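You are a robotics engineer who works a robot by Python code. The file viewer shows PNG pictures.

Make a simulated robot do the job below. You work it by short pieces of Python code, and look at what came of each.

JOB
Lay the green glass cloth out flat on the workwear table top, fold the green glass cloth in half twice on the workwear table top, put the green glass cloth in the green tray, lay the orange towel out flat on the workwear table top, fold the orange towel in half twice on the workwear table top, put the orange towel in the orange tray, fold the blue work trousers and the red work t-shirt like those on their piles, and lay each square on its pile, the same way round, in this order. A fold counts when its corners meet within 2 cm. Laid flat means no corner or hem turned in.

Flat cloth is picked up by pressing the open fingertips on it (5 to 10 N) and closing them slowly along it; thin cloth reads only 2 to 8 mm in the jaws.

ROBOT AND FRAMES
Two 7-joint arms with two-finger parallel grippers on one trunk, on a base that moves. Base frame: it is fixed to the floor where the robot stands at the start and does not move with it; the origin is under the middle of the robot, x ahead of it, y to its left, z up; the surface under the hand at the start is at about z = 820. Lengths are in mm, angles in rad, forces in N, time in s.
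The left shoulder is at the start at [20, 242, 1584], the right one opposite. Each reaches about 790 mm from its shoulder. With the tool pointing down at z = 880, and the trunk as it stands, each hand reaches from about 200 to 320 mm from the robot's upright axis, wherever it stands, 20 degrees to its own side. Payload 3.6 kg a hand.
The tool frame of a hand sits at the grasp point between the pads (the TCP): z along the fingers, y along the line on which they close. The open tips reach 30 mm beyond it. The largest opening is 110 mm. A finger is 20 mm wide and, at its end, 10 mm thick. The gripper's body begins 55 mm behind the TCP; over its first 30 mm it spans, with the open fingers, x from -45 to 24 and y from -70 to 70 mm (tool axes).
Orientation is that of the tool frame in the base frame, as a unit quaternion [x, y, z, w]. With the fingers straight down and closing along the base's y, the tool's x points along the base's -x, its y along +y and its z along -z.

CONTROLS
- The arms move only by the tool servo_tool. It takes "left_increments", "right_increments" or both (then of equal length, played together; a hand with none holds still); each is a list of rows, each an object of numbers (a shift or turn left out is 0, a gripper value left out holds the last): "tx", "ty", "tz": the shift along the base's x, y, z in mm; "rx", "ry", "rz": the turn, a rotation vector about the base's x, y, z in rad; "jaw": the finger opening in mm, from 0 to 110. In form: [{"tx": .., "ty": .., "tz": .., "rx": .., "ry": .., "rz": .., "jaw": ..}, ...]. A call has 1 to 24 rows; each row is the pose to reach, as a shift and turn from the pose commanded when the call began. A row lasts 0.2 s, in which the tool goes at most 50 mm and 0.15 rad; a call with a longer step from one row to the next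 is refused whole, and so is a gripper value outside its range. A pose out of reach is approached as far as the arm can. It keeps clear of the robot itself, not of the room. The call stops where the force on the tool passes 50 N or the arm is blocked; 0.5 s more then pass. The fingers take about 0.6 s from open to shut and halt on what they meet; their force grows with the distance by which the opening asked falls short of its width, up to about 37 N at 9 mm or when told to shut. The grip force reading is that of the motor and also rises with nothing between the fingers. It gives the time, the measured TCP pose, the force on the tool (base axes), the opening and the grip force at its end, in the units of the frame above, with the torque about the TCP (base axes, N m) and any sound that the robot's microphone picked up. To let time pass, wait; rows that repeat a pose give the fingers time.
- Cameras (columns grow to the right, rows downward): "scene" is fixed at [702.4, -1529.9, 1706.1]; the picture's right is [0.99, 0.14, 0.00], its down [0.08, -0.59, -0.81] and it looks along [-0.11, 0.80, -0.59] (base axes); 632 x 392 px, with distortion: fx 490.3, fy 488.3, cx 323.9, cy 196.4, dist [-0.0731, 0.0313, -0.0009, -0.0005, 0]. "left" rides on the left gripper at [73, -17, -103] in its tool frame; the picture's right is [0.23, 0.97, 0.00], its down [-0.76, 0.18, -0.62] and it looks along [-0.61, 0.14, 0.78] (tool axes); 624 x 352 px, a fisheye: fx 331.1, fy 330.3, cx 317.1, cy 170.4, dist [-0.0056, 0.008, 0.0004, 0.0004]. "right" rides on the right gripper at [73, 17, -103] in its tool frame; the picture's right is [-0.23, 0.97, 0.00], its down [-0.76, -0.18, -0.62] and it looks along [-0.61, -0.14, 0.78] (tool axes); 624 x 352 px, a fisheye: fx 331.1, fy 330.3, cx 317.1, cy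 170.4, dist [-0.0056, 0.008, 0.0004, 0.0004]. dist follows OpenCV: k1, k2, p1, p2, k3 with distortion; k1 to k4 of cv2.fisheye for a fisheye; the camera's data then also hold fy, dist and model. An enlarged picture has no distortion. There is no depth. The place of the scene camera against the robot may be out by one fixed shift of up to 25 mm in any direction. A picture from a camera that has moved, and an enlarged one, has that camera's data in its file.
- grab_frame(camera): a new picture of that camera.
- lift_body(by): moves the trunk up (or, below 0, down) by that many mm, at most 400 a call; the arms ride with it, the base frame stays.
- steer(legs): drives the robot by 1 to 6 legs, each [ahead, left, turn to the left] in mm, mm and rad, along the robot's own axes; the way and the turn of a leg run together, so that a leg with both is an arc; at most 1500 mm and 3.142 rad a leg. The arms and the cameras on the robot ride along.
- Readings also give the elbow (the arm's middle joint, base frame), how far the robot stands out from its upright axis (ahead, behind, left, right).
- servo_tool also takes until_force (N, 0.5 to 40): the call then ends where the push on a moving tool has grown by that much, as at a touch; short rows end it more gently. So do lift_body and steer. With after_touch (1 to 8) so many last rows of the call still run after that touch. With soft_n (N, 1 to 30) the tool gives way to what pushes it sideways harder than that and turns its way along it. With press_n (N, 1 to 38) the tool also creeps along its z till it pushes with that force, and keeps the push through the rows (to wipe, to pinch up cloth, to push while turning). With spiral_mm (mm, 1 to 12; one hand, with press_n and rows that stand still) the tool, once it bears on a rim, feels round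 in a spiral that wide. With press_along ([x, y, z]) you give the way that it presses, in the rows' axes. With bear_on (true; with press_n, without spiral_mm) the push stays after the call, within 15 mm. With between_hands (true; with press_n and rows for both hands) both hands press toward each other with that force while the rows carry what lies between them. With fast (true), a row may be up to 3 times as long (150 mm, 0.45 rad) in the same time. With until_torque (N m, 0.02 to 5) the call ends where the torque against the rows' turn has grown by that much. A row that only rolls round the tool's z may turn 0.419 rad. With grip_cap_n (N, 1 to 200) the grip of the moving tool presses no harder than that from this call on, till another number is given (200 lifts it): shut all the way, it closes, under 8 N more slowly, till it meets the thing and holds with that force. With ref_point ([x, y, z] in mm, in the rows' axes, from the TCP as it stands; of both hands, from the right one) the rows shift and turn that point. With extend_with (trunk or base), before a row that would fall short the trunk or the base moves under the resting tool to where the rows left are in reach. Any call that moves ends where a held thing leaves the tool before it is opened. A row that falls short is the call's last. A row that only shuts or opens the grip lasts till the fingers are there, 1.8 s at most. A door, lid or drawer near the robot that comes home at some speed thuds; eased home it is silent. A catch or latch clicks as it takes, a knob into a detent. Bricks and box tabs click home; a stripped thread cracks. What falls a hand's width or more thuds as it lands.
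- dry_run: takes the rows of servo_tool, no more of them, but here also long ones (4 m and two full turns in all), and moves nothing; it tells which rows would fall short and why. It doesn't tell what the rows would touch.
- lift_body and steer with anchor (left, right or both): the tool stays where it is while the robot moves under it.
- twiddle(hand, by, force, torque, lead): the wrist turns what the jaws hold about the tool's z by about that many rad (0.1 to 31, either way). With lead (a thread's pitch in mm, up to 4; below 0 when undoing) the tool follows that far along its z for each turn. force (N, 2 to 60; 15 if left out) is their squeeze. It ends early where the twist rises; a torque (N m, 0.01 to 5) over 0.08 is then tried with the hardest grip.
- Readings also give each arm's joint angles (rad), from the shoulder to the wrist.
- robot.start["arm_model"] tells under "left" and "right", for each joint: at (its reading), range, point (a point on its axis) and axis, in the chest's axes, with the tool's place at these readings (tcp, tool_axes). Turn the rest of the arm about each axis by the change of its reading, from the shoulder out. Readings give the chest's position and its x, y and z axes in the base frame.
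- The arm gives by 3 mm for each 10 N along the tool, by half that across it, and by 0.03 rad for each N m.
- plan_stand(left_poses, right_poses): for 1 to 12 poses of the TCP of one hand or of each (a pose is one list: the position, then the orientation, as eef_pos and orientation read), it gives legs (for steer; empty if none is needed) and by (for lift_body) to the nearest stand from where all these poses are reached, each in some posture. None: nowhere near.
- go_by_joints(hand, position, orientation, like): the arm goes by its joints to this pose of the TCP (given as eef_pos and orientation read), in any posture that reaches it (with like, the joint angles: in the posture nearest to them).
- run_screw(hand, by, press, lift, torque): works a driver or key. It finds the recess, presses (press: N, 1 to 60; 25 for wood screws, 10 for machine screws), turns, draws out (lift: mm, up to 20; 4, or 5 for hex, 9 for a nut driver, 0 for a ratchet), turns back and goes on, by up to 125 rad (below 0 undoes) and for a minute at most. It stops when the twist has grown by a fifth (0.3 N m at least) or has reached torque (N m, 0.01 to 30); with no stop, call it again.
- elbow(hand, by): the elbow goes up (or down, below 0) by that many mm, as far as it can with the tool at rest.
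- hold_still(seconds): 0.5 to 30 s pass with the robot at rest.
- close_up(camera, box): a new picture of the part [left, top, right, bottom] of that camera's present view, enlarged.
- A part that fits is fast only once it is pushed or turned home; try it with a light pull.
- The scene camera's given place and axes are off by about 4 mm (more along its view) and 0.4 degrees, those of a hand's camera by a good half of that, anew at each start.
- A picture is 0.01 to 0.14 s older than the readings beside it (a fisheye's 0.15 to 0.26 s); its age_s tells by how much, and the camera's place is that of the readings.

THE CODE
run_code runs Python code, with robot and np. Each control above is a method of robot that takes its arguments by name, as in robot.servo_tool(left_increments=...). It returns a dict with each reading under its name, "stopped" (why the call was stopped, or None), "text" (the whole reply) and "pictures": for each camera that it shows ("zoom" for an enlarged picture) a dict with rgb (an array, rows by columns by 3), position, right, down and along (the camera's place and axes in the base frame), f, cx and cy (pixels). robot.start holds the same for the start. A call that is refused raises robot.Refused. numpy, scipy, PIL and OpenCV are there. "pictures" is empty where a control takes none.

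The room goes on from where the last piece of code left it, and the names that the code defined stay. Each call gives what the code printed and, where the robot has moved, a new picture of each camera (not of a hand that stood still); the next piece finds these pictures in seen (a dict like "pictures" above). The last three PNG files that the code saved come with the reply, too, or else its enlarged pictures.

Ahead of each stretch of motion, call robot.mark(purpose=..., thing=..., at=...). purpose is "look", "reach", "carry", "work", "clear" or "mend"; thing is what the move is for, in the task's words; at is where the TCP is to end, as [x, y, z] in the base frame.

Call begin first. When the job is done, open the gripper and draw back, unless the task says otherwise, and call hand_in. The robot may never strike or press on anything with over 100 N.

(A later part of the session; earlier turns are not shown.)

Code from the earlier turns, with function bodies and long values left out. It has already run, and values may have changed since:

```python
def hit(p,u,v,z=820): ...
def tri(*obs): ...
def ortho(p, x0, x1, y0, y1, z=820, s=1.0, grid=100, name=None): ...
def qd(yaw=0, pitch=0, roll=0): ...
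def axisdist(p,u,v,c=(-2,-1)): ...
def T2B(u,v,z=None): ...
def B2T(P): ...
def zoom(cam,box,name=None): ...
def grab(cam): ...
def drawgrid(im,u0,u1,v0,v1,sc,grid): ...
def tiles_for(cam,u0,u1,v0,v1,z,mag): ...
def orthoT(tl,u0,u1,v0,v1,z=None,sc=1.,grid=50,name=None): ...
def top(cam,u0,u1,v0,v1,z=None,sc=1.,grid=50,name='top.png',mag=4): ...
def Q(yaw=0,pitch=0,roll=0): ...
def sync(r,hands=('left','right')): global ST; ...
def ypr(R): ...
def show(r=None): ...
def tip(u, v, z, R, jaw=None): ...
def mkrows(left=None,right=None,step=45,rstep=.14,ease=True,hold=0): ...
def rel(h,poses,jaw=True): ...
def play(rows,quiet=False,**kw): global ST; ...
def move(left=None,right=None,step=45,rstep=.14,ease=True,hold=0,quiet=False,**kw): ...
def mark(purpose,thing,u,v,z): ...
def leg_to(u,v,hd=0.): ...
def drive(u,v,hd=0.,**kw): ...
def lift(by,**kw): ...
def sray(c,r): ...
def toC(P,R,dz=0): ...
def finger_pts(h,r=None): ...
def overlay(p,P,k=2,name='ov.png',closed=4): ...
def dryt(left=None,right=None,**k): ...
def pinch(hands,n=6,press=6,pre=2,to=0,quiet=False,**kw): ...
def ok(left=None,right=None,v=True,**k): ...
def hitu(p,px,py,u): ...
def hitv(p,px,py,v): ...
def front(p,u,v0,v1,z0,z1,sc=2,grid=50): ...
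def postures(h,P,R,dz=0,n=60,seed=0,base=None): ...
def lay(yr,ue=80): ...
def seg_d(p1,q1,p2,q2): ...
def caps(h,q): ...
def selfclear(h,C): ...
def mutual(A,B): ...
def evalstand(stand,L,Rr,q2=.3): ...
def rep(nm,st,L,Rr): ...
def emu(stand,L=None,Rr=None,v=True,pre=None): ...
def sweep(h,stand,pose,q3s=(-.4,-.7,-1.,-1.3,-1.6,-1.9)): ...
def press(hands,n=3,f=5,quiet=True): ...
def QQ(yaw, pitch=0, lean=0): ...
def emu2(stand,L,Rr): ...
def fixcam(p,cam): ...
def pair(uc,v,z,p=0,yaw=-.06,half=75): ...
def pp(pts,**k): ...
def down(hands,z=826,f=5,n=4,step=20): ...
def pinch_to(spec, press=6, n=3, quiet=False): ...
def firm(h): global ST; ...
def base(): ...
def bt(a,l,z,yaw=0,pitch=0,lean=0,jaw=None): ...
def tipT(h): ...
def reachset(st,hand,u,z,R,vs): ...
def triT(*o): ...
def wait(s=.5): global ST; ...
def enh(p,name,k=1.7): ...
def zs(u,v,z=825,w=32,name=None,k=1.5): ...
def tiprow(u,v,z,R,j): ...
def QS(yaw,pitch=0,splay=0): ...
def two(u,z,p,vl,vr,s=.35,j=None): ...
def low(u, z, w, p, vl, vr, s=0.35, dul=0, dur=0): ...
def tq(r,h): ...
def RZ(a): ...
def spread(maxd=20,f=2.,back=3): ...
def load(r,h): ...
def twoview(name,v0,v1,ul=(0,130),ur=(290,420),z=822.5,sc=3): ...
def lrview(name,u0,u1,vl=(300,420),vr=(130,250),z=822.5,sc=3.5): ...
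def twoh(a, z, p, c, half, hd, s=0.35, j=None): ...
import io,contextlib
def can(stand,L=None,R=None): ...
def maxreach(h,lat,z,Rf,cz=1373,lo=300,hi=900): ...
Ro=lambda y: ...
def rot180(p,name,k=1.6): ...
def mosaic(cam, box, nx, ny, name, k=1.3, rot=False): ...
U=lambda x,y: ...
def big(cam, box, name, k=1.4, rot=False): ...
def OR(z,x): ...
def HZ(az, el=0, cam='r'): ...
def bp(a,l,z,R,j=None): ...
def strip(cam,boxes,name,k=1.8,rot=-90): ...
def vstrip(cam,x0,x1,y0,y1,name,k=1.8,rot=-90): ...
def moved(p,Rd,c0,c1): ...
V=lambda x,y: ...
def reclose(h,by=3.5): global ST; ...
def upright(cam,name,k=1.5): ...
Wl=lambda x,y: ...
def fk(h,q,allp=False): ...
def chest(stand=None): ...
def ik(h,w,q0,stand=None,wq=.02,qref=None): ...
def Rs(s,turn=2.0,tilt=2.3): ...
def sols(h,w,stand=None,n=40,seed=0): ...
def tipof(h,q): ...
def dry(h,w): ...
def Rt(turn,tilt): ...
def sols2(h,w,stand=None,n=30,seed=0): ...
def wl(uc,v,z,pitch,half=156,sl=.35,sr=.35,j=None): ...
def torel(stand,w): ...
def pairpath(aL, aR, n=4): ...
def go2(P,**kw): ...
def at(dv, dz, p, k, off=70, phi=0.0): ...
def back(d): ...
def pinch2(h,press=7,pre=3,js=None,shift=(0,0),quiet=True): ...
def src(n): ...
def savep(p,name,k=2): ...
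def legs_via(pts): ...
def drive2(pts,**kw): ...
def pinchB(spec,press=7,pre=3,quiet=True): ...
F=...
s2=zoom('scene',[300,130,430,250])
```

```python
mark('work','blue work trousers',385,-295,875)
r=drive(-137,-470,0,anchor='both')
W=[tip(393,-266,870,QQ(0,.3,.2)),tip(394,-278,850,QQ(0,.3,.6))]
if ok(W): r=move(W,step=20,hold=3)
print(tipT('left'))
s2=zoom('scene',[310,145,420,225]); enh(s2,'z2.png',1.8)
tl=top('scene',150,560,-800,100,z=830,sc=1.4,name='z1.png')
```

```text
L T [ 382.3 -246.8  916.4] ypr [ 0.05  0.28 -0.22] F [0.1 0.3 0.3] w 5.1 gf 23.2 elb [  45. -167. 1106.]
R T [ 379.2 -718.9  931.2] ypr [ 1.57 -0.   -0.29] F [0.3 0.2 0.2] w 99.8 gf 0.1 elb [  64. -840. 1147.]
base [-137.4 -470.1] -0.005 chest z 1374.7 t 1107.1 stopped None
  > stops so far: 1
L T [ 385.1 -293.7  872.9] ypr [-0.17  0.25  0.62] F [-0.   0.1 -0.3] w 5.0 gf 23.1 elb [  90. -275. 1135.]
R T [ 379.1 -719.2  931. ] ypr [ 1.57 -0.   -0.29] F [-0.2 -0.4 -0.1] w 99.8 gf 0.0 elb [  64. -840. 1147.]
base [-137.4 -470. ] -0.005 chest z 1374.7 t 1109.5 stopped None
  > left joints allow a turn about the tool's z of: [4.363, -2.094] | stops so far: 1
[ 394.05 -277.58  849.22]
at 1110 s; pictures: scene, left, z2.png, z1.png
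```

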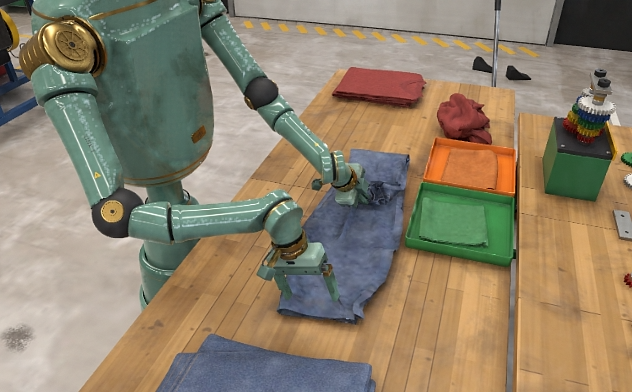

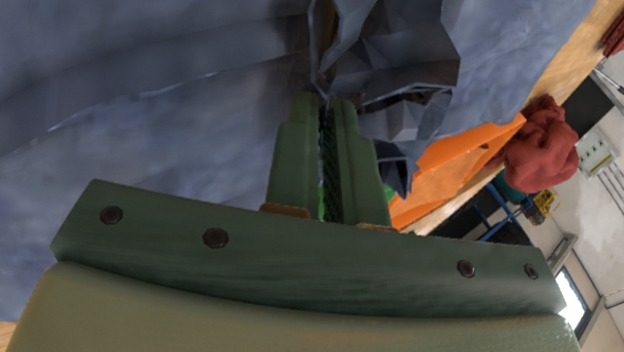

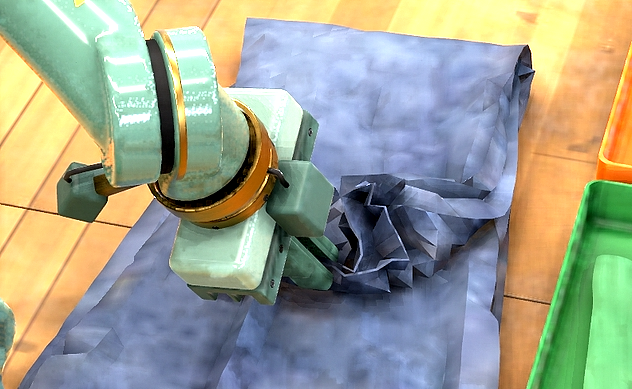

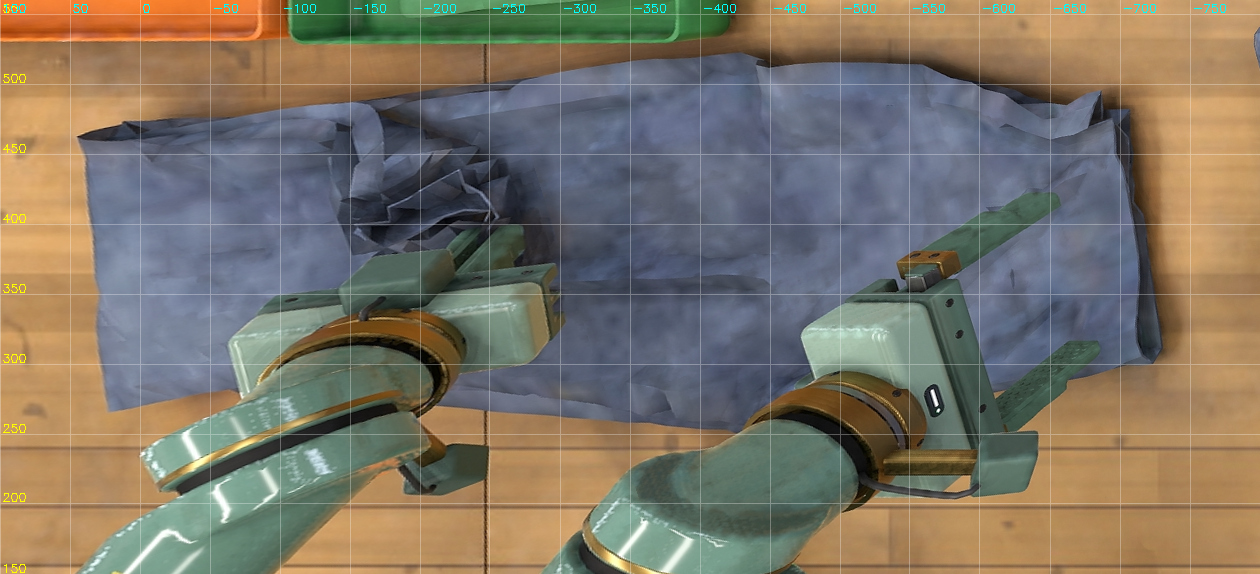

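```python
mark('clear','blue work trousers',370,-250,980)
W=[tip(394,-292,850,QQ(0,.3,.55),26),tip(394,-330,850,QQ(0,.3,.4),26),tip(392,-335,890,QQ(0,.3,.3),34),tip(380,-270,960,QQ(0,.15,0),80)]
if ok(W):
    r=move(W[:2],step=15,quiet=True); r=move(W[2:],hold=3)
s2=zoom('scene',[310,145,420,225]); enh(s2,'z2.png',1.8)
tl=top('left',230,530,-400,-100,z=838,sc=3,grid=25,name='z1.png',mag=3)
```

```text
L T [ 375.4 -271.   989.8] ypr [-0.    0.15 -0.  ] F [-0.7 -0.3  0.5] w 79.7 gf 0.1 elb [  65. -242. 1115.]
R T [ 379.  -719.2  931.1] ypr [ 1.57 -0.   -0.29] F [-0.5  0.8  0.2] w 99.8 gf 0.0 elb [  64. -840. 1147.]
base [-137.4 -470. ] -0.005 chest z 1374.5 t 1112.7 stopped None
  > left joints allow a turn about the tool's z of: [4.189, -1.047] | stops so far: 1
at 1113 s; pictures: scene, left, z2.png, z1.png
```

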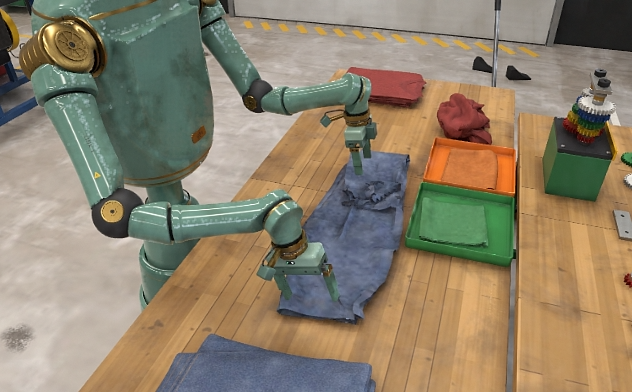

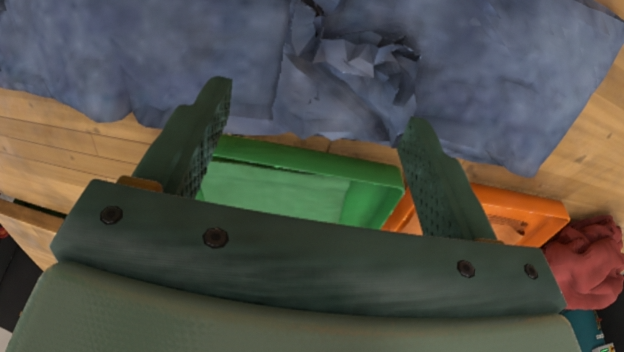

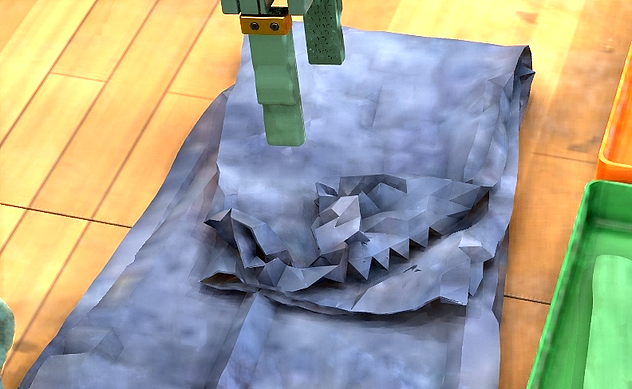

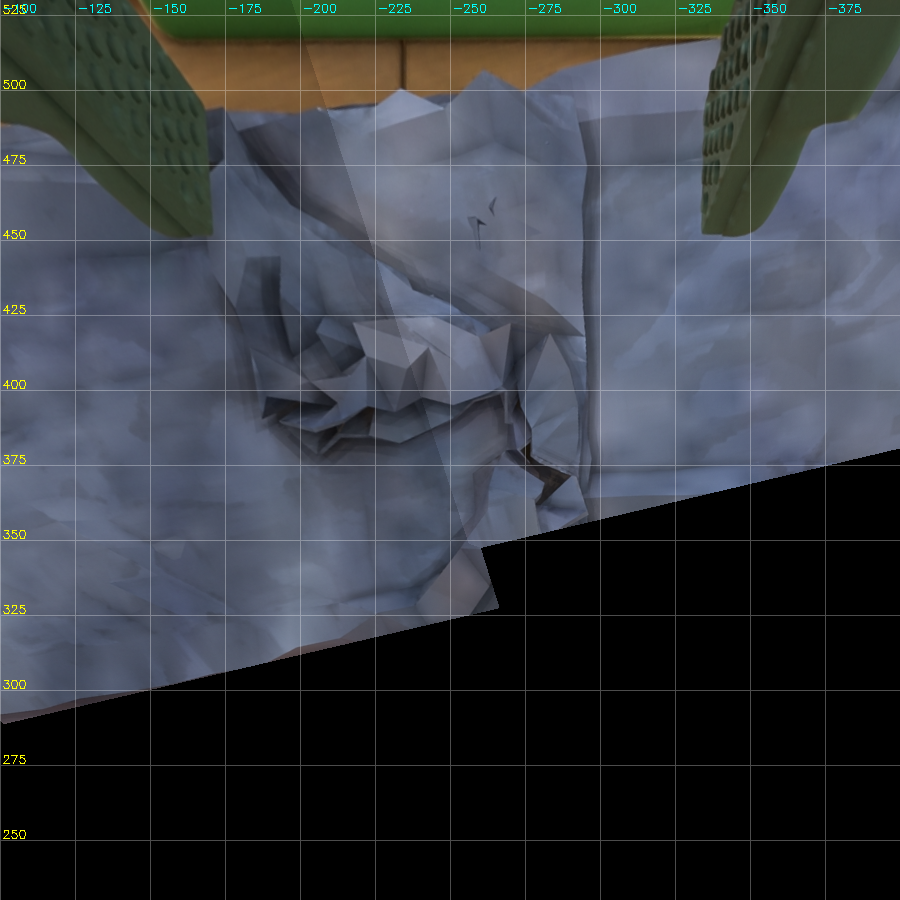

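```python
pl=zoom('left',[260,0,440,180]); rot180(pl,'z1.png',2.0)
s2=zoom('scene',[340,168,410,212]); enh(s2,'z2.png',1.9)
```

```text
at 1113 s; pictures: z1.png, z2.png
```

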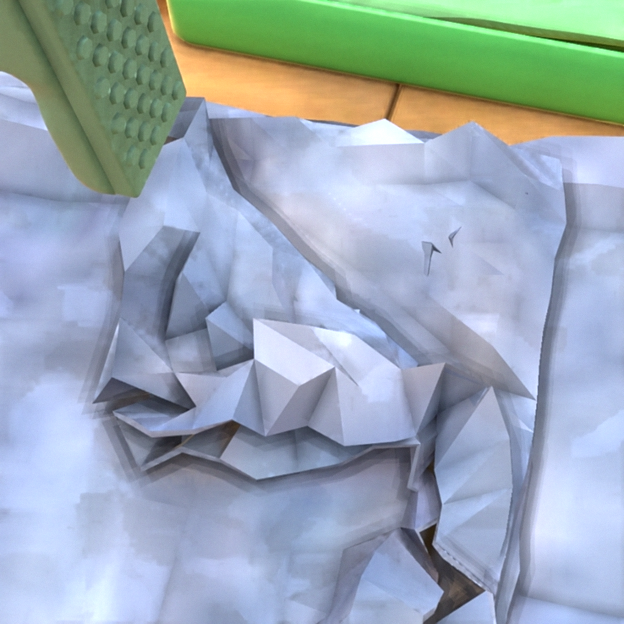

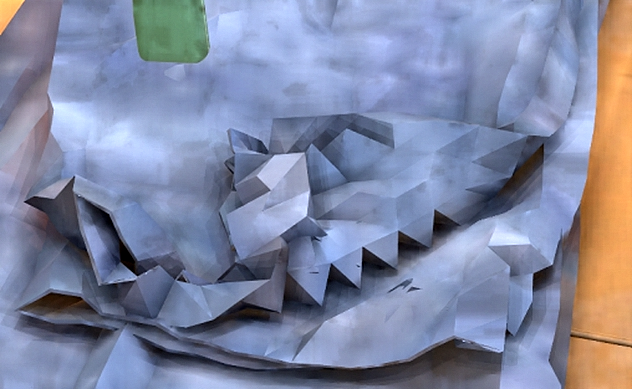

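```python
print('knot top',triT((s2,305,153),(pl,*U(253,320))))
print('ear tip',triT((s2,228,130),(pl,*U(112,412))))
print('ear tip2',triT((s2,273,118),(pl,*U(95,402))))
print('lower outer',triT((s2,503,352),(pl,*U(562,155))))
print('inner upper',B2T(hit(s2,25,202,855)),B2T(hit(s2,75,176,865)),'inner lower',B2T(hit(s2,15,310,838)))
```

```text
knot top (array([ 404.8, -227. ,  869.4]), array([0.1, 0.1]))
ear tip (array([ 376.5, -204.8,  860.9]), array([4., 4.]))
ear tip2 (array([ 384.8, -194.3,  856.8]), array([1.8, 1.8]))
lower outer (array([ 486.4, -291.4,  852.4]), array([0.8, 0.8]))
inner upper [ 318.35 -262.57  855.  ] [ 333.83 -256.81  865.  ] inner lower [ 326.04 -299.31  838.  ]
at 1113 s; pictures: none, as the robot has not moved
```

```python
mark('mend','blue work trousers',485,-280,890)
R1=Q(-.3,.15); R2=Q(-.55,.5)
W1=[tip(335,-225,890,R1,4),tip(330,-228,850,R1,4),tip(330,-270,847,R1,4),tip(330,-305,843,R1,4),tip(330,-308,880,R1,4)]
W2=[tip(335,-230,900,Q(-.45,.35),4),tip(350,-186,875,R2,4),tip(360,-193,850,R2,4),tip(394,-212,851,R2,4),tip(420,-232,876,R2,4),tip(455,-256,884,Q(-.45,.6),4),tip(486,-278,870,Q(-.35,.7),4),tip(497,-288,872,Q(-.3,.72),4),tip(480,-290,915,Q(-.3,.6),4),tip(400,-290,960,Q(0,.15),80)]
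if ok(W1) and ok(W2):
    r=move(W1+W2[:2],step=30,quiet=True); r=move(W2[2:8],step=18,quiet=True); r=move(W2[8:],hold=3)
s2=zoom('scene',[330,158,420,215]); enh(s2,'z2.png',1.8)
tl=top('left',230,530,-400,-100,z=840,sc=3,grid=25,name='z1.png',mag=3)
```

```text
L T [ 394.5 -289.1  987.1] ypr [-0.    0.15  0.  ] F [-0.2 -0.2  0. ] w 80.1 gf 0.3 elb [  81. -280. 1128.]
R T [ 379.1 -719.2  931. ] ypr [ 1.57 -0.   -0.29] F [-0.8 -0.  -0.1] w 99.8 gf 0.1 elb [  64. -840. 1147.]
base [-137.4 -470. ] -0.005 chest z 1375.0 t 1121.4 stopped None
  > left joints allow a turn about the tool's z of: [4.189, -0.349] | stops so far: 1
at 1121 s; pictures: scene, left, z2.png, z1.png
```

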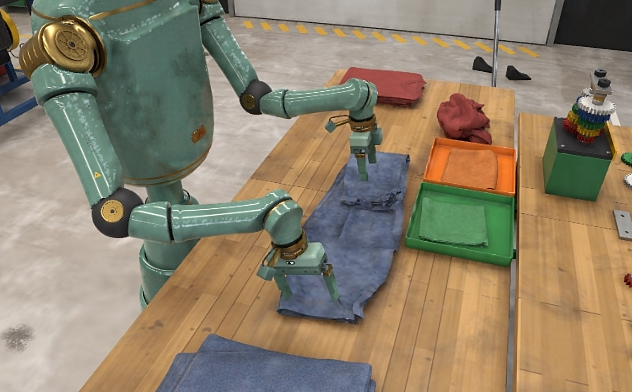

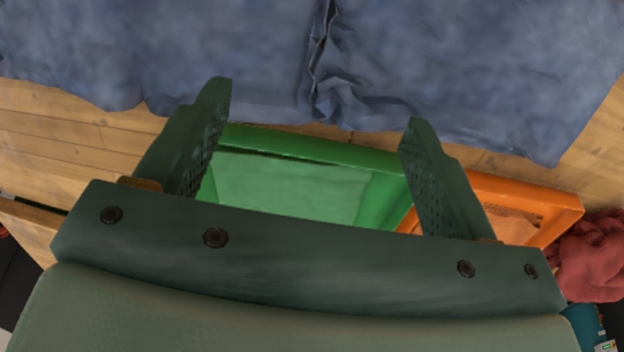

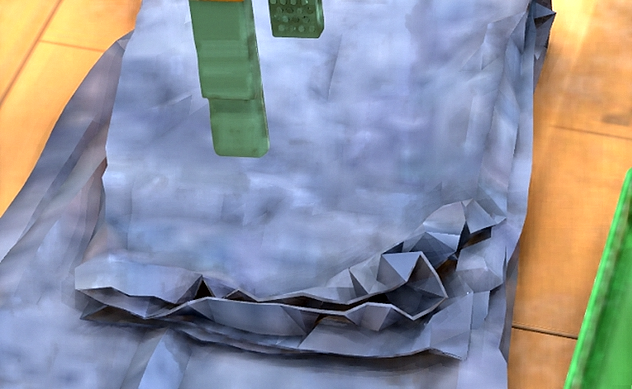

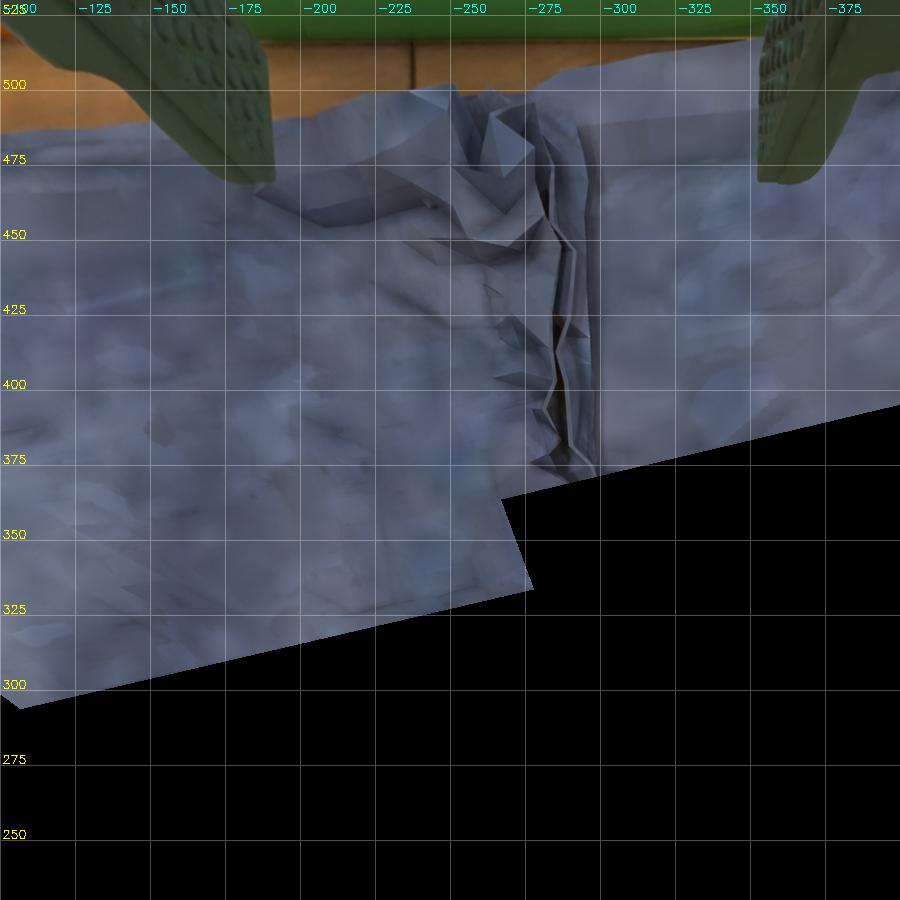

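```python
pl=zoom('left',[480,80,600,200]); rot180(pl,'z1.png',2.0)
s2=zoom('scene',[385,142,425,167]); enh(s2,'z2.png',1.9)
s3=zoom('scene',[335,140,375,165]); enh(s3,'z3.png',1.9)
st=(-142,-680,.4,1375)
print(can(st,[tip(325,-700,826,QQ(0,.42,.05)),tip(320,-580,1060,QQ(0,.4,0))],[tip(460,-690,826,QQ(3.14,.12,.05)),tip(455,-570,1060,QQ(3.14,.3,0))]))
print(can(st,None,[tip(482,-672,834,QQ(1.57,.05,.15))]))
for bv in (-200,-100,0):
    st=(-142,bv,.4,1375)
    print(bv,[can(st,[tip(270,-100,1060,QQ(0,.4,-.2)),tip(245,5,850,QQ(0,.35,-l)),tip(245,45,850,QQ(0,.35,-l+.2))],[tip(405,-100,1060,QQ(3.14,.2,-.2)),tip(380,5,850,QQ(3.14,.2,-l)),tip(380,45,850,QQ(3.14,.2,-l+.2))]) for l in (.2,.4,.6)])
```

```text
False
False
-200 [False, False, False]
-100 [True, False, False]
0 [True, True, True]
at 1121 s; pictures: scene, z1.png, z2.png, z3.png
```

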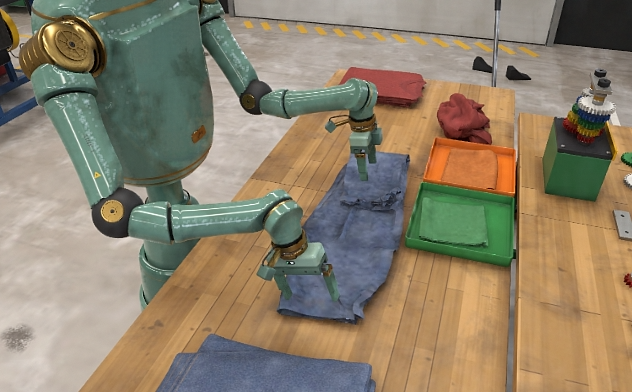

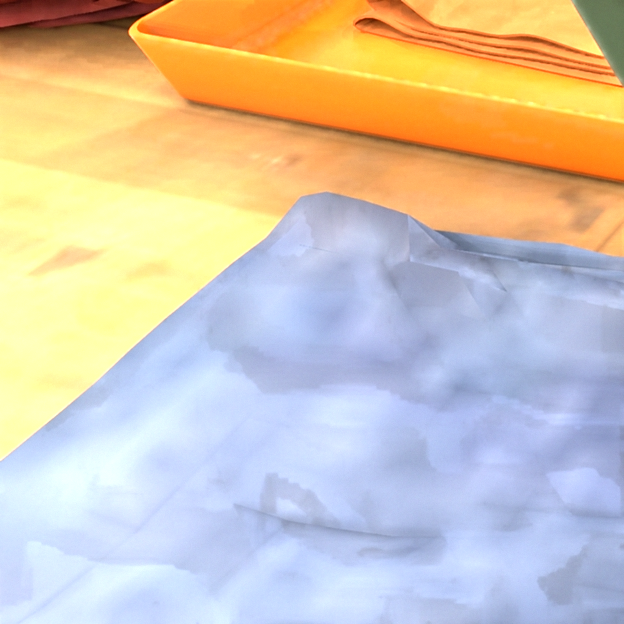

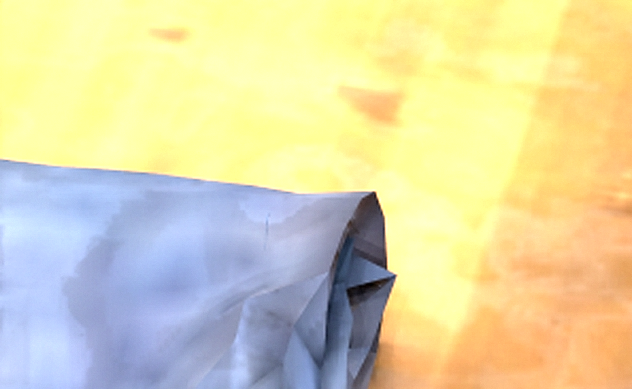

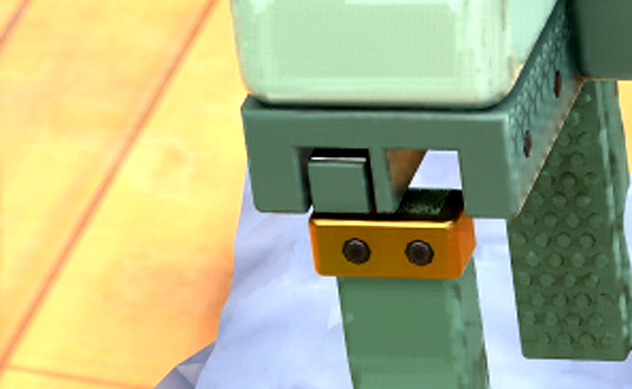

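```python
print('knee fold',triT((s2,375,192),(pl,*U(315,193))), B2T(hit(s2,375,192,850)))
for st in [(-140,-680,.4,1375),(-140,-680,.6,1375),(-140,-620,.5,1375),(-140,-640,.55,1375)]:
  with contextlib.redirect_stdout(io.StringIO()) as f:
    emu2(st,[tip(325,-700,826,QQ(0,.5,0.05)),tip(320,-580,1060,QQ(0,.4,0))],[tip(460,-690,826,QQ(3.14,.2,.05)),tip(455,-570,1060,QQ(3.14,.3,0))])
    emu2(st,None,[tip(482,-672,834,QQ(1.57,.05,.25))])
  print(f.getvalue())
```

```text
knee fold (array([470. , -12.8, 862.3]), array([1.1, 1.1])) [467.45   9.88 850.  ]
(-140, -680, 0.4, 1375) left hand would fall short: row 1, 2 (row 1: the arm would meet the robot's body; short by 58.0 mm and 0.07 rad
(-140, -680, 0.4, 1375) right hand would fall short: row 1 (row 1: the arm is stretched; short by 5.0 mm and 0.017 rad

(-140, -680, 0.6, 1375) left hand would fall short: row 1, 2 (row 1: the arm would meet the robot's body; short by 115.0 mm and 0.157 rad
(-140, -680, 0.6, 1375) every row is in reach;

(-140, -620, 0.5, 1375) left hand would fall short: row 1, 2 (row 1: the arm would meet the robot's body; short by 143.0 mm and 0.157 rad
(-140, -620, 0.5, 1375) every row is in reach;

(-140, -640, 0.55, 1375) left hand would fall short: row 1, 2 (row 1: the arm would meet the robot's body; short by 143.0 mm and 0.175 rad
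(-140, -640, 0.55, 1375) every row is in reach;
at 1121 s; pictures: scene
```

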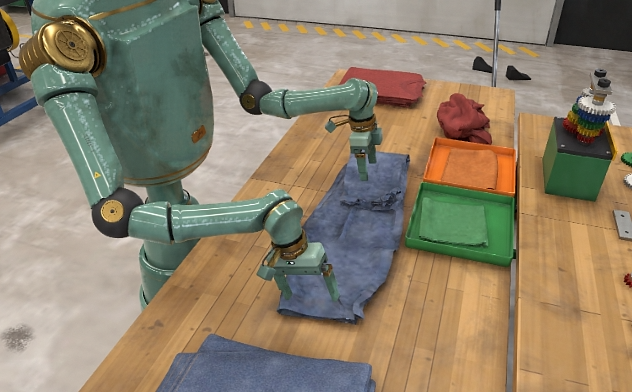

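```python
mark('work','blue work trousers',465,-678,860)
R1=QS(1.57,.62,0)
W=[tip(470,-690,890,QS(1.57,.55,0),4),tip(503,-678,862,QS(1.57,.68,0),4),tip(504,-678,835,QS(1.57,.68,0),4),tip(472,-683,834,R1,4),tip(470,-690,870,R1,4),tip(430,-715,905,QS(1.57,.4,0),70)]
if ok(None,W):
    r=move(None,W[:3],step=35,quiet=True); r=move(None,W[3:4],step=10,quiet=True); r=move(None,W[4:],hold=3)
s1=zoom('scene',[335,300,375,325]); enh(s1,'z1.png',1.9)
pr=zoom('right',[170,0,370,200]); rot180(pr,'z2.png',1.9)
```

```text
L T [ 394.6 -289.2  987.1] ypr [-0.    0.15  0.  ] F [ 0.7 -1.  -0.1] w 80.1 gf 0.0 elb [  81. -280. 1128.]
R T [ 416.3 -716.4  931.4] ypr [ 1.57  0.   -0.4 ] F [-0.  -0.3  0.1] w 70.0 gf 0.1 elb [  78. -829. 1147.]
base [-137.4 -470. ] -0.005 chest z 1375.0 t 1125.8 stopped None
  > right joints allow a turn about the tool's z of: [4.014, -2.618] | stops so far: 1
at 1126 s; pictures: scene, right, z1.png, z2.png
```

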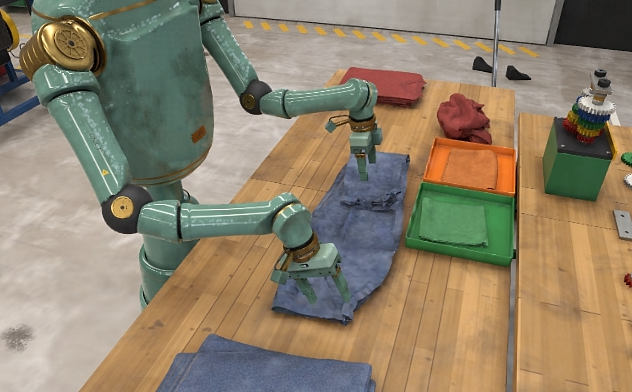

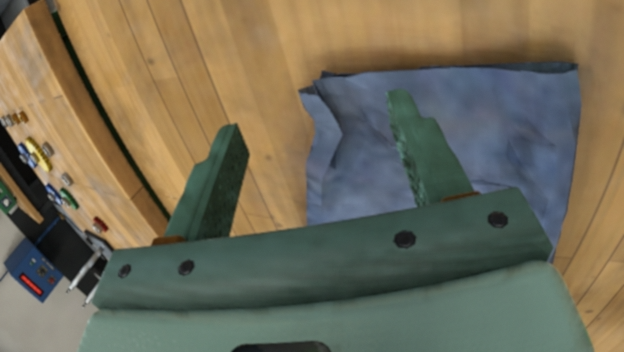

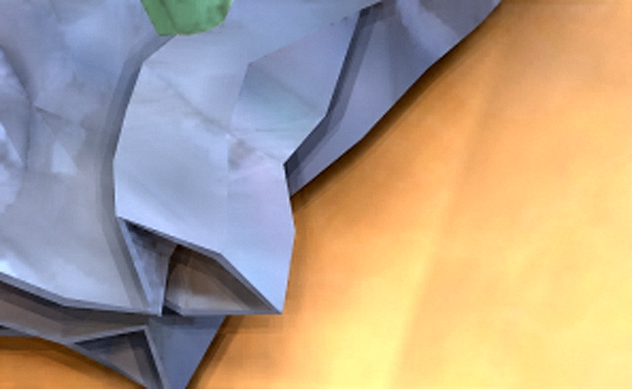

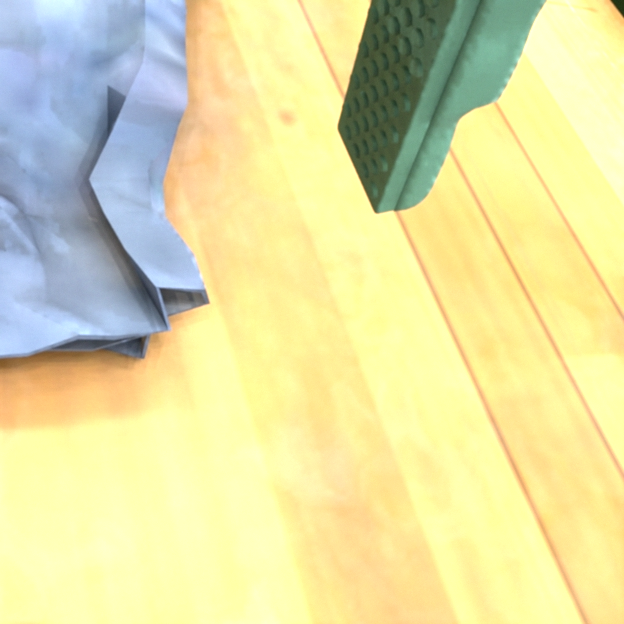

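```python
print('waist top',triT((s1,285,313),(pr,*U(208,302))))
print('waist bottom',B2T(hit(pr,*U(144,357),822)))
print('Z top',triT((s1,118,217),(pr,*U(160,290))))
print('Z apex',triT((s1,113,165),(pr,*U(90,180))))
for st in [(-140,-745,.38,1375),(-140,-760,.45,1375),(-140,-740,.3,1375)]:
  with contextlib.redirect_stdout(io.StringIO()) as f:
    emu2(st,[tip(302,-705,826,QQ(0,.45,0.05)),tip(300,-580,1060,QQ(0,.4,0))],[tip(437,-697,826,QQ(3.14,.25,.05)),tip(435,-570,1060,QQ(3.14,.3,0))])
    emu2(st,None,[tip(458,-682,830,QQ(1.57,.1,.3))])
  print(f.getvalue())
```

```text
waist top (array([ 474.3, -699.6,  835.4]), array([1.6, 1.6]))
waist bottom [ 460.06 -706.29  822.  ]
Z top (array([ 450.5, -705.8,  854.5]), array([1.4, 1.4]))
Z apex (array([ 443.1, -674.1,  839.3]), array([9.3, 9.3]))
(-140, -745, 0.38, 1375) every row is in reach;
(-140, -745, 0.38, 1375) every row is in reach;

(-140, -760, 0.45, 1375) every row is in reach;
(-140, -760, 0.45, 1375) every row is in reach;

(-140, -740, 0.3, 1375) every row is in reach;
(-140, -740, 0.3, 1375) right hand would fall short: row 1 (row 1: the arm is stretched; short by 18.0 mm and 0.07 rad
at 1126 s; pictures: scene
```

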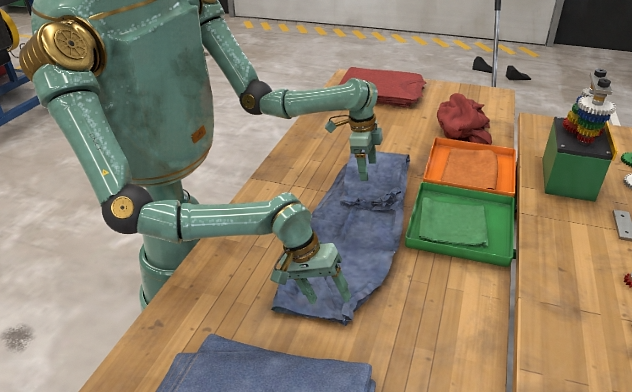

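```python
mark('reach','blue work trousers',458,-690,860)
r=drive(-140,-755,.44)
R1=QQ(1.57,.1,.3)
W=[tip(459,-690,875,R1,46),tip(459,-686,831,R1,46)]
if ok(None,W):
    r=move(None,W,step=30,quiet=True)
    r=move(None,[tip(453,-686,831,R1,26),tip(448,-686,831,R1,0)],step=5,hold=2)
p=zoom('right',[220,20,420,220]); rot180(p,'z2.png',1.9)
s1=zoom('scene',[325,300,370,328]); enh(s1,'z1.png',1.9)
```

```text
L T [ 264.6 -360.2  986.4] ypr [0.45 0.15 0.  ] F [ 0.4 -0.5  0.3] w 80.1 gf 0.1 elb [ -22. -492. 1128.]
R T [ 468.5 -735.2  932.9] ypr [ 2.02  0.   -0.4 ] F [-0.3  0.2 -0.2] w 70.0 gf 0.1 elb [ 214. -985. 1146.]
base [-134.  -754.7] 0.453 chest z 1376.3 t 1128.4 stopped None
  > stops so far: 1
L T [ 264.9 -360.6  986.6] ypr [0.45 0.15 0.  ] F [ 0.1  0.2 -1.3] w 80.1 gf 0.0 elb [ -22. -492. 1128.]
R T [ 445.6 -695.4  860.3] ypr [ 1.57  0.3  -0.1 ] F [ 0.6 -0.3  1.8] w 4.6 gf 36.5 elb [ 208. -913. 1148.]
base [-134.  -754.3] 0.451 chest z 1376.3 t 1131.9 stopped None
  > right joints allow a turn about the tool's z of: [3.84, -2.443] | stops so far: 1
at 1132 s; pictures: scene, right, left, z2.png, z1.png
```

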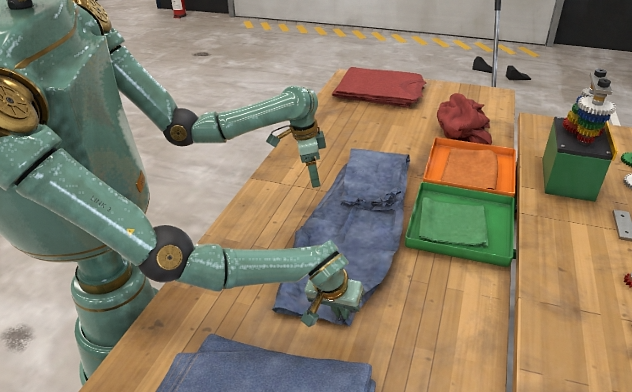

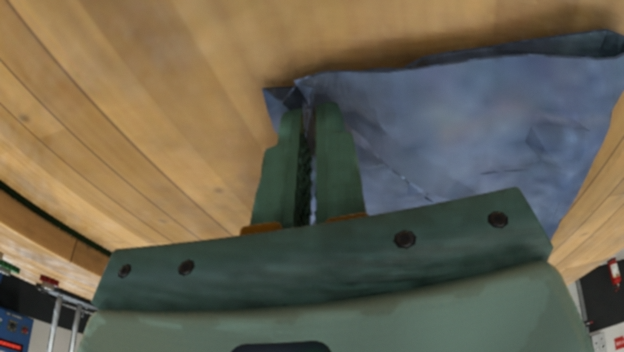

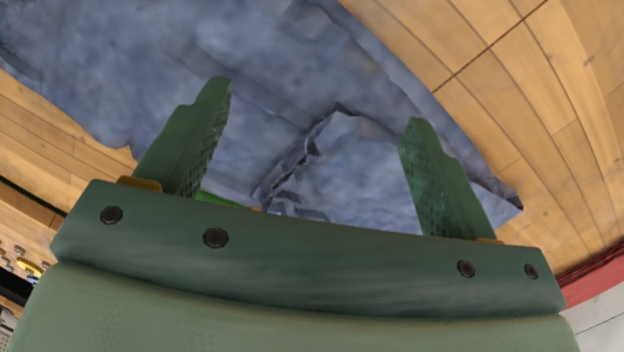

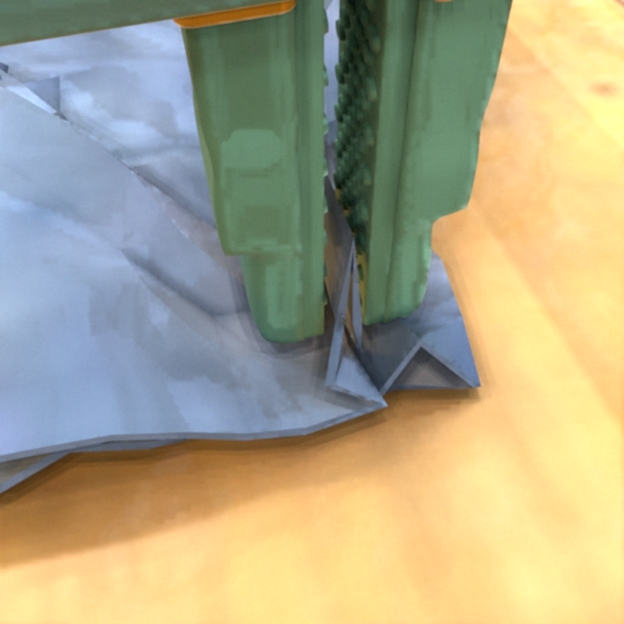

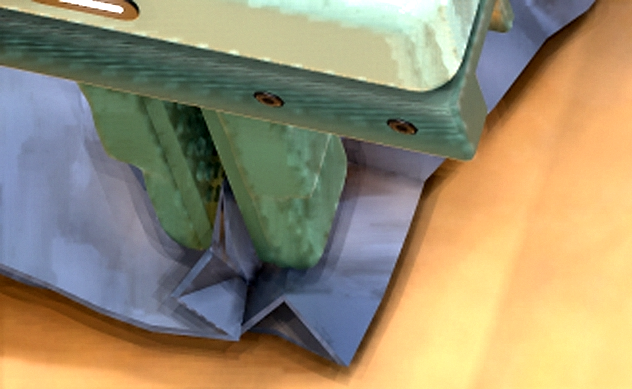

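```python
print('bottom',triT((s1,349,366),(p,*U(480,386))), B2T(hit(p,*U(480,386),823)))
print('top kink',triT((s1,241,340),(p,*U(386,405))))
print('top fold',triT((s1,175,297),(p,*U(326,387))))
print('top tip',triT((s1,224,180),(p,*U(354,240))))
print(tipT('right'))
```

```text
bottom (array([ 468.7, -703.8,  818.7]), array([2.4, 2.4])) [ 467.23 -704.22  823.  ]
top kink (array([ 451.2, -706.7,  821.9]), array([2.4, 2.4]))
top fold (array([ 440.6, -709.4,  831.8]), array([2.3, 2.3]))
top tip (array([ 446. , -702.7,  853.7]), array([1.8, 1.8]))
[ 448.66 -686.64  831.77]
at 1132 s; pictures: none, as the robot has not moved
```

```python
r=move(None,[tip(454,-686,836,R1,20),tip(464,-688,846,R1,22)],step=8,quiet=True)
mark('reach','blue work trousers',440,-700,860)
WR=[tip(462,-690,880,QQ(1.9,.15,.2),30),tip(445,-702,885,QQ(3.14,.25,.05),60)]
WL=[tip(290,-560,930,QQ(.2,.35,0),70),tip(305,-702,880,QQ(0,.42,.05),60)]
if ok(WL,WR): r=move(WL,WR,hold=3)
tl=top('right',350,520,-770,-620,z=828,sc=4,grid=25,name='z1.png',mag=3)
s1=zoom('scene',[265,285,365,335]); enh(s1,'z2.png',1.9)
tl=top('left',230,400,-770,-620,z=828,sc=4,grid=25,name='z3.png',mag=3)
```

```text
L T [ 292.4 -703.6  908.1] ypr [-0.02  0.42  0.05] F [-0.   0.2 -1.3] w 60.3 gf 0.1 elb [  -5. -531. 1140.]
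R T [ 438.  -703.8  914. ] ypr [ 3.13 -0.25 -0.05] F [-0.3 -0.1 -0.5] w 59.6 gf 0.0 elb [ 225. -943. 1163.]
base [-134.  -754.3] 0.451 chest z 1376.8 t 1137.5 stopped None
  > left joints allow a turn about the tool's z of: [4.712, 0.0] | right joints allow a turn about the tool's z of: [4.189, -1.396] | stops so far: 1
at 1138 s; pictures: scene, right, left, z1.png, z2.png, z3.png
```

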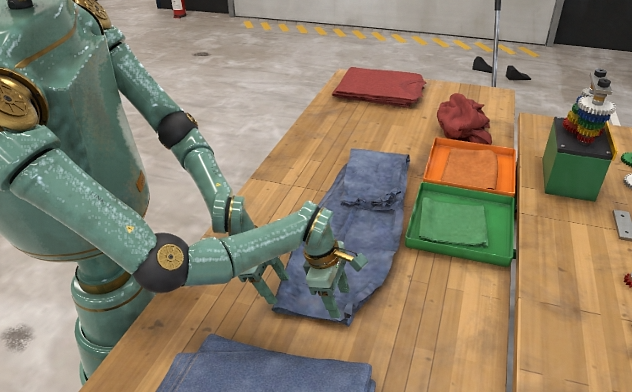

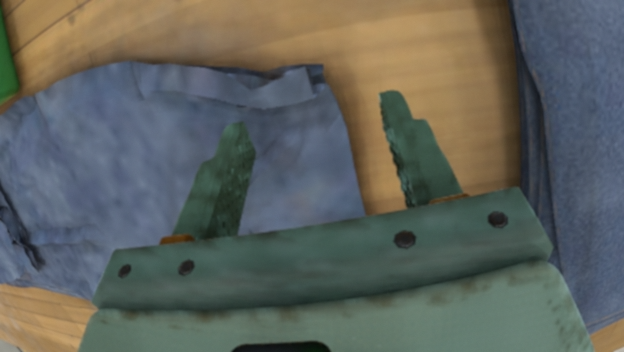

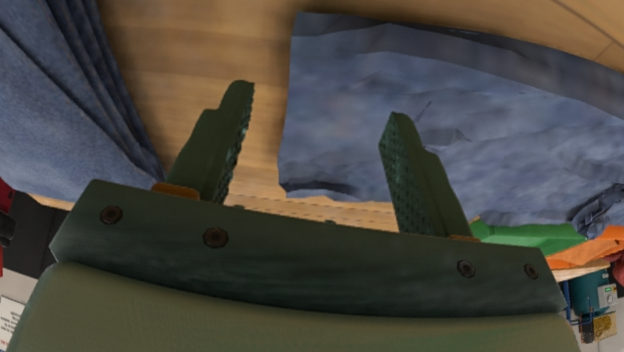

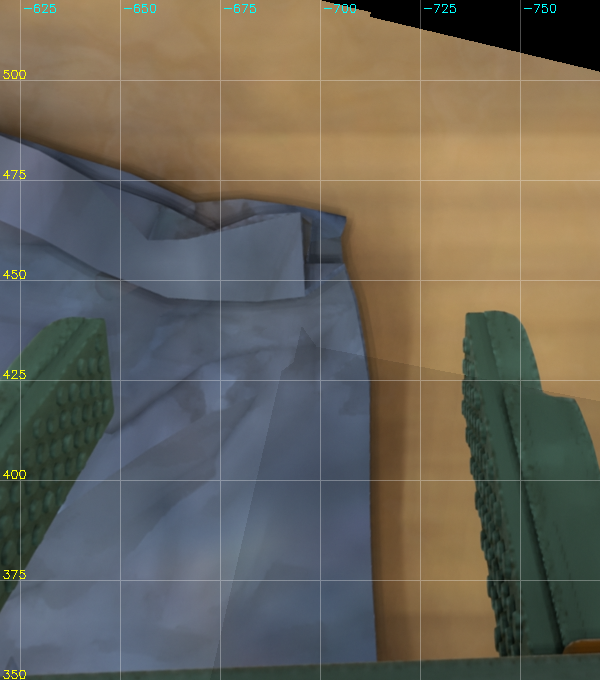

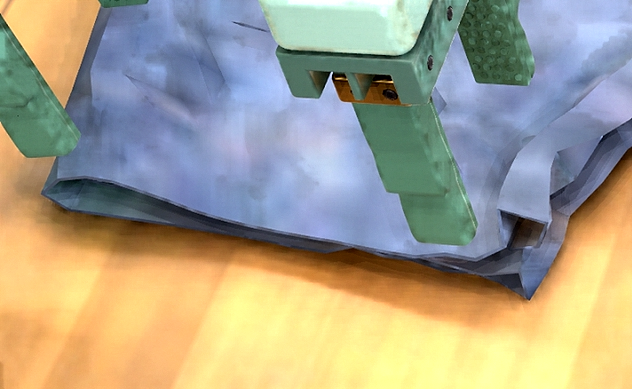

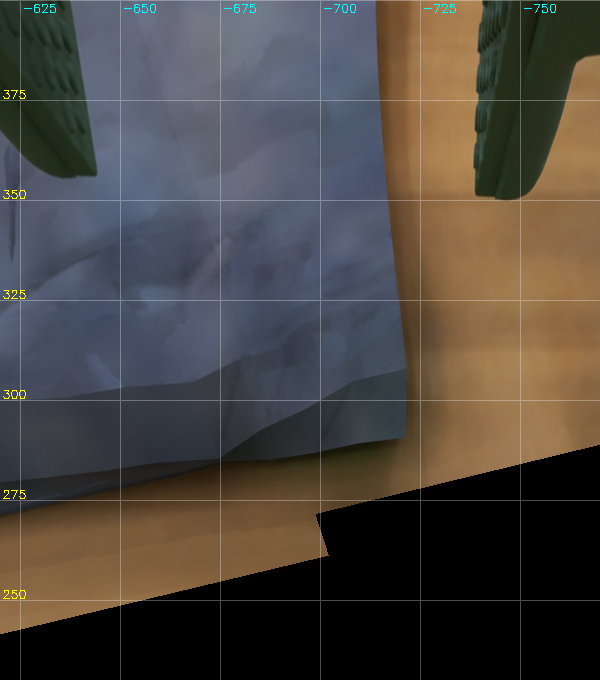

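```python
RL=QQ(0.06,.42,.09); RR=QQ(3.14,.25,.09)
WL=[tip(313,-705,850,RL,42),tip(313,-704,830,RL,42)]
WR=[tip(426,-698,850,RR,42),tip(426,-697,829,RR,42)]
if ok(WL,WR):
    r=move(WL,WR,step=30,quiet=True)
    r=pinchB({'left':(0,14),'right':(0,14)},press=8,pre=4); print([l for l in r['text'].split('\n') if 'reach' in l])
wait(.5); print(tipT('left'),tipT('right'))
p=zoom('left',[230,20,410,200]); rot180(p,'z1.png',1.9)
p=zoom('right',[220,20,400,200]); rot180(p,'z2.png',1.9)
```

```text
3 rows: left hand would fall short: row 3 (row 3: the arm would meet the robot's body; short by 16.0 mm and 0.0 rad; the last pose is in reach with the trunk moved by -50.0 mm; with extend_with the robot looks for a place from which the rows are in reach)
[ 304.71 -702.14  880.7 ] [ 445.61 -702.55  885.09]
at 1138 s; pictures: scene, z1.png, z2.png
```

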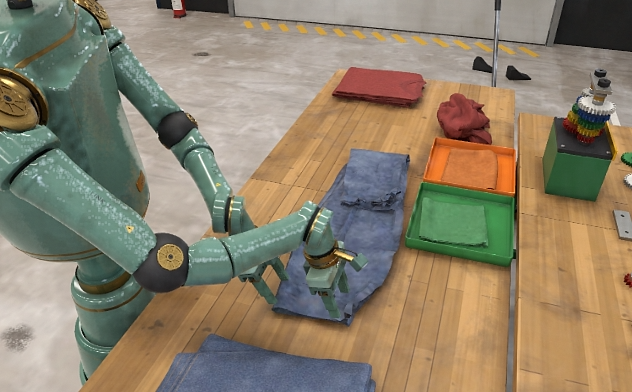

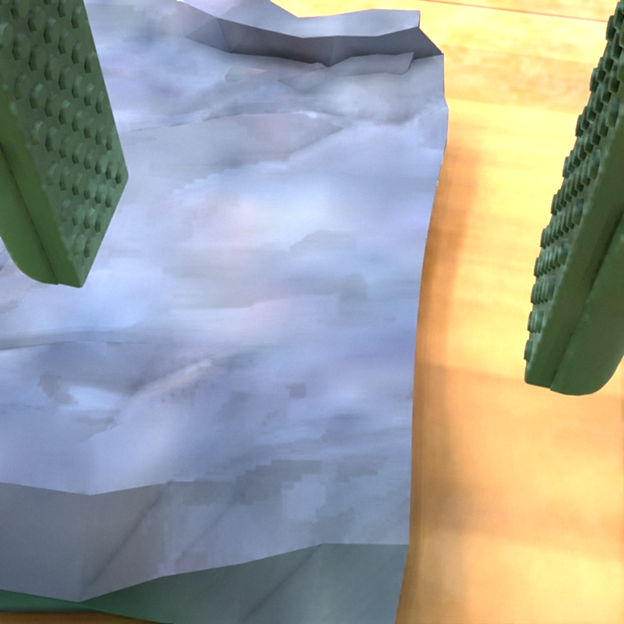

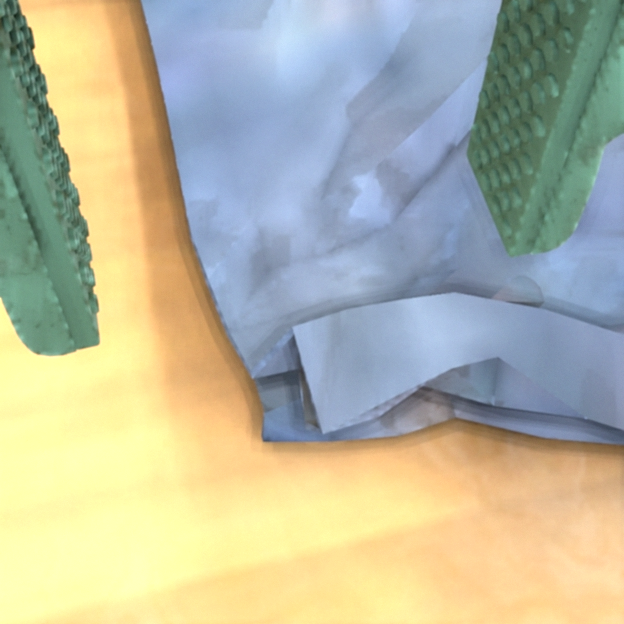

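```python
for u,p_,l in ((313,.55,.09),(313,.3,.09),(306,.45,.09),(306,.55,.05),(313,.45,.03),(313,.65,.09)):
    print(u,p_,l,ok([tip(u,-705,850,QQ(.06,p_,l),42),tip(u,-704,822,QQ(.06,p_,l),42)],v=False))
for st in [(-134,-790,.45,1376),(-134,-775,.40,1376)]:
    print(st,can(st,[tip(313,-704,820,RL)],[tip(426,-697,818,RR)]))
```

```text
313 0.55 0.09 False
313 0.3 0.09 False
306 0.45 0.09 False
306 0.55 0.05 True
313 0.45 0.03 False
313 0.65 0.09 False
(-134, -790, 0.45, 1376) True
(-134, -775, 0.4, 1376) True
at 1138 s; pictures: scene
```

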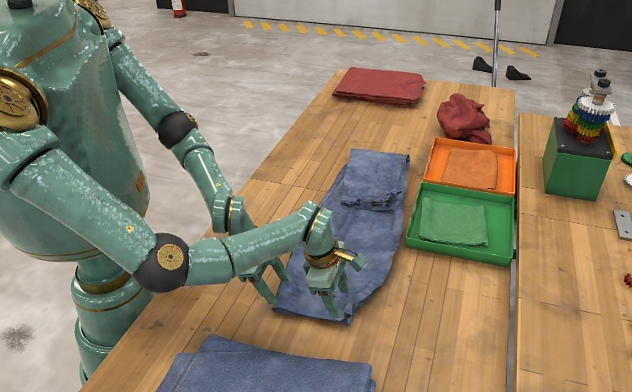

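```python
r=drive(-137,-788,.43)
if ok(WL+[tip(313,-704,820,RL,42)],WR+[tip(426,-697,819,RR,42)]):
    r=move(WL,WR,step=30,quiet=True)
    r=pinchB({'left':(0,14),'right':(0,14)},press=8,pre=4); print([l for l in r['text'].split('\n') if 'reach' in l])
wait(.5); print(tipT('left'),tipT('right'))
p=zoom('left',[230,20,410,200]); rot180(p,'z1.png',1.9)
p=zoom('right',[220,20,400,200]); rot180(p,'z2.png',1.9)
```

```text
L T [ 292.1 -745.9  908.4] ypr [-0.04  0.42  0.05] F [ 0.5 -0.3  0.7] w 60.3 gf 0.1 elb [  15. -557. 1159.]
R T [ 435.2 -747.8  913.5] ypr [ 3.11 -0.25 -0.05] F [ 0.2 -0.1 -0.5] w 59.6 gf 0.1 elb [ 220. -983. 1163.]
base [-137.7 -786.6] 0.429 chest z 1376.5 t 1140.5 stopped None
  > stops so far: 1
left: Fz -9.8 y-load -1 tipz 831.15 roll 0.066 w 4.9 gf 10.0
right: Fz -8.8 y-load 4 tipz 829.08 roll -0.095 w 7.0 gf 18.0
[]
[ 315.27 -692.73  831.15] [ 426.05 -684.05  828.98]
at 1145 s; pictures: scene, right, left, z1.png, z2.png
```

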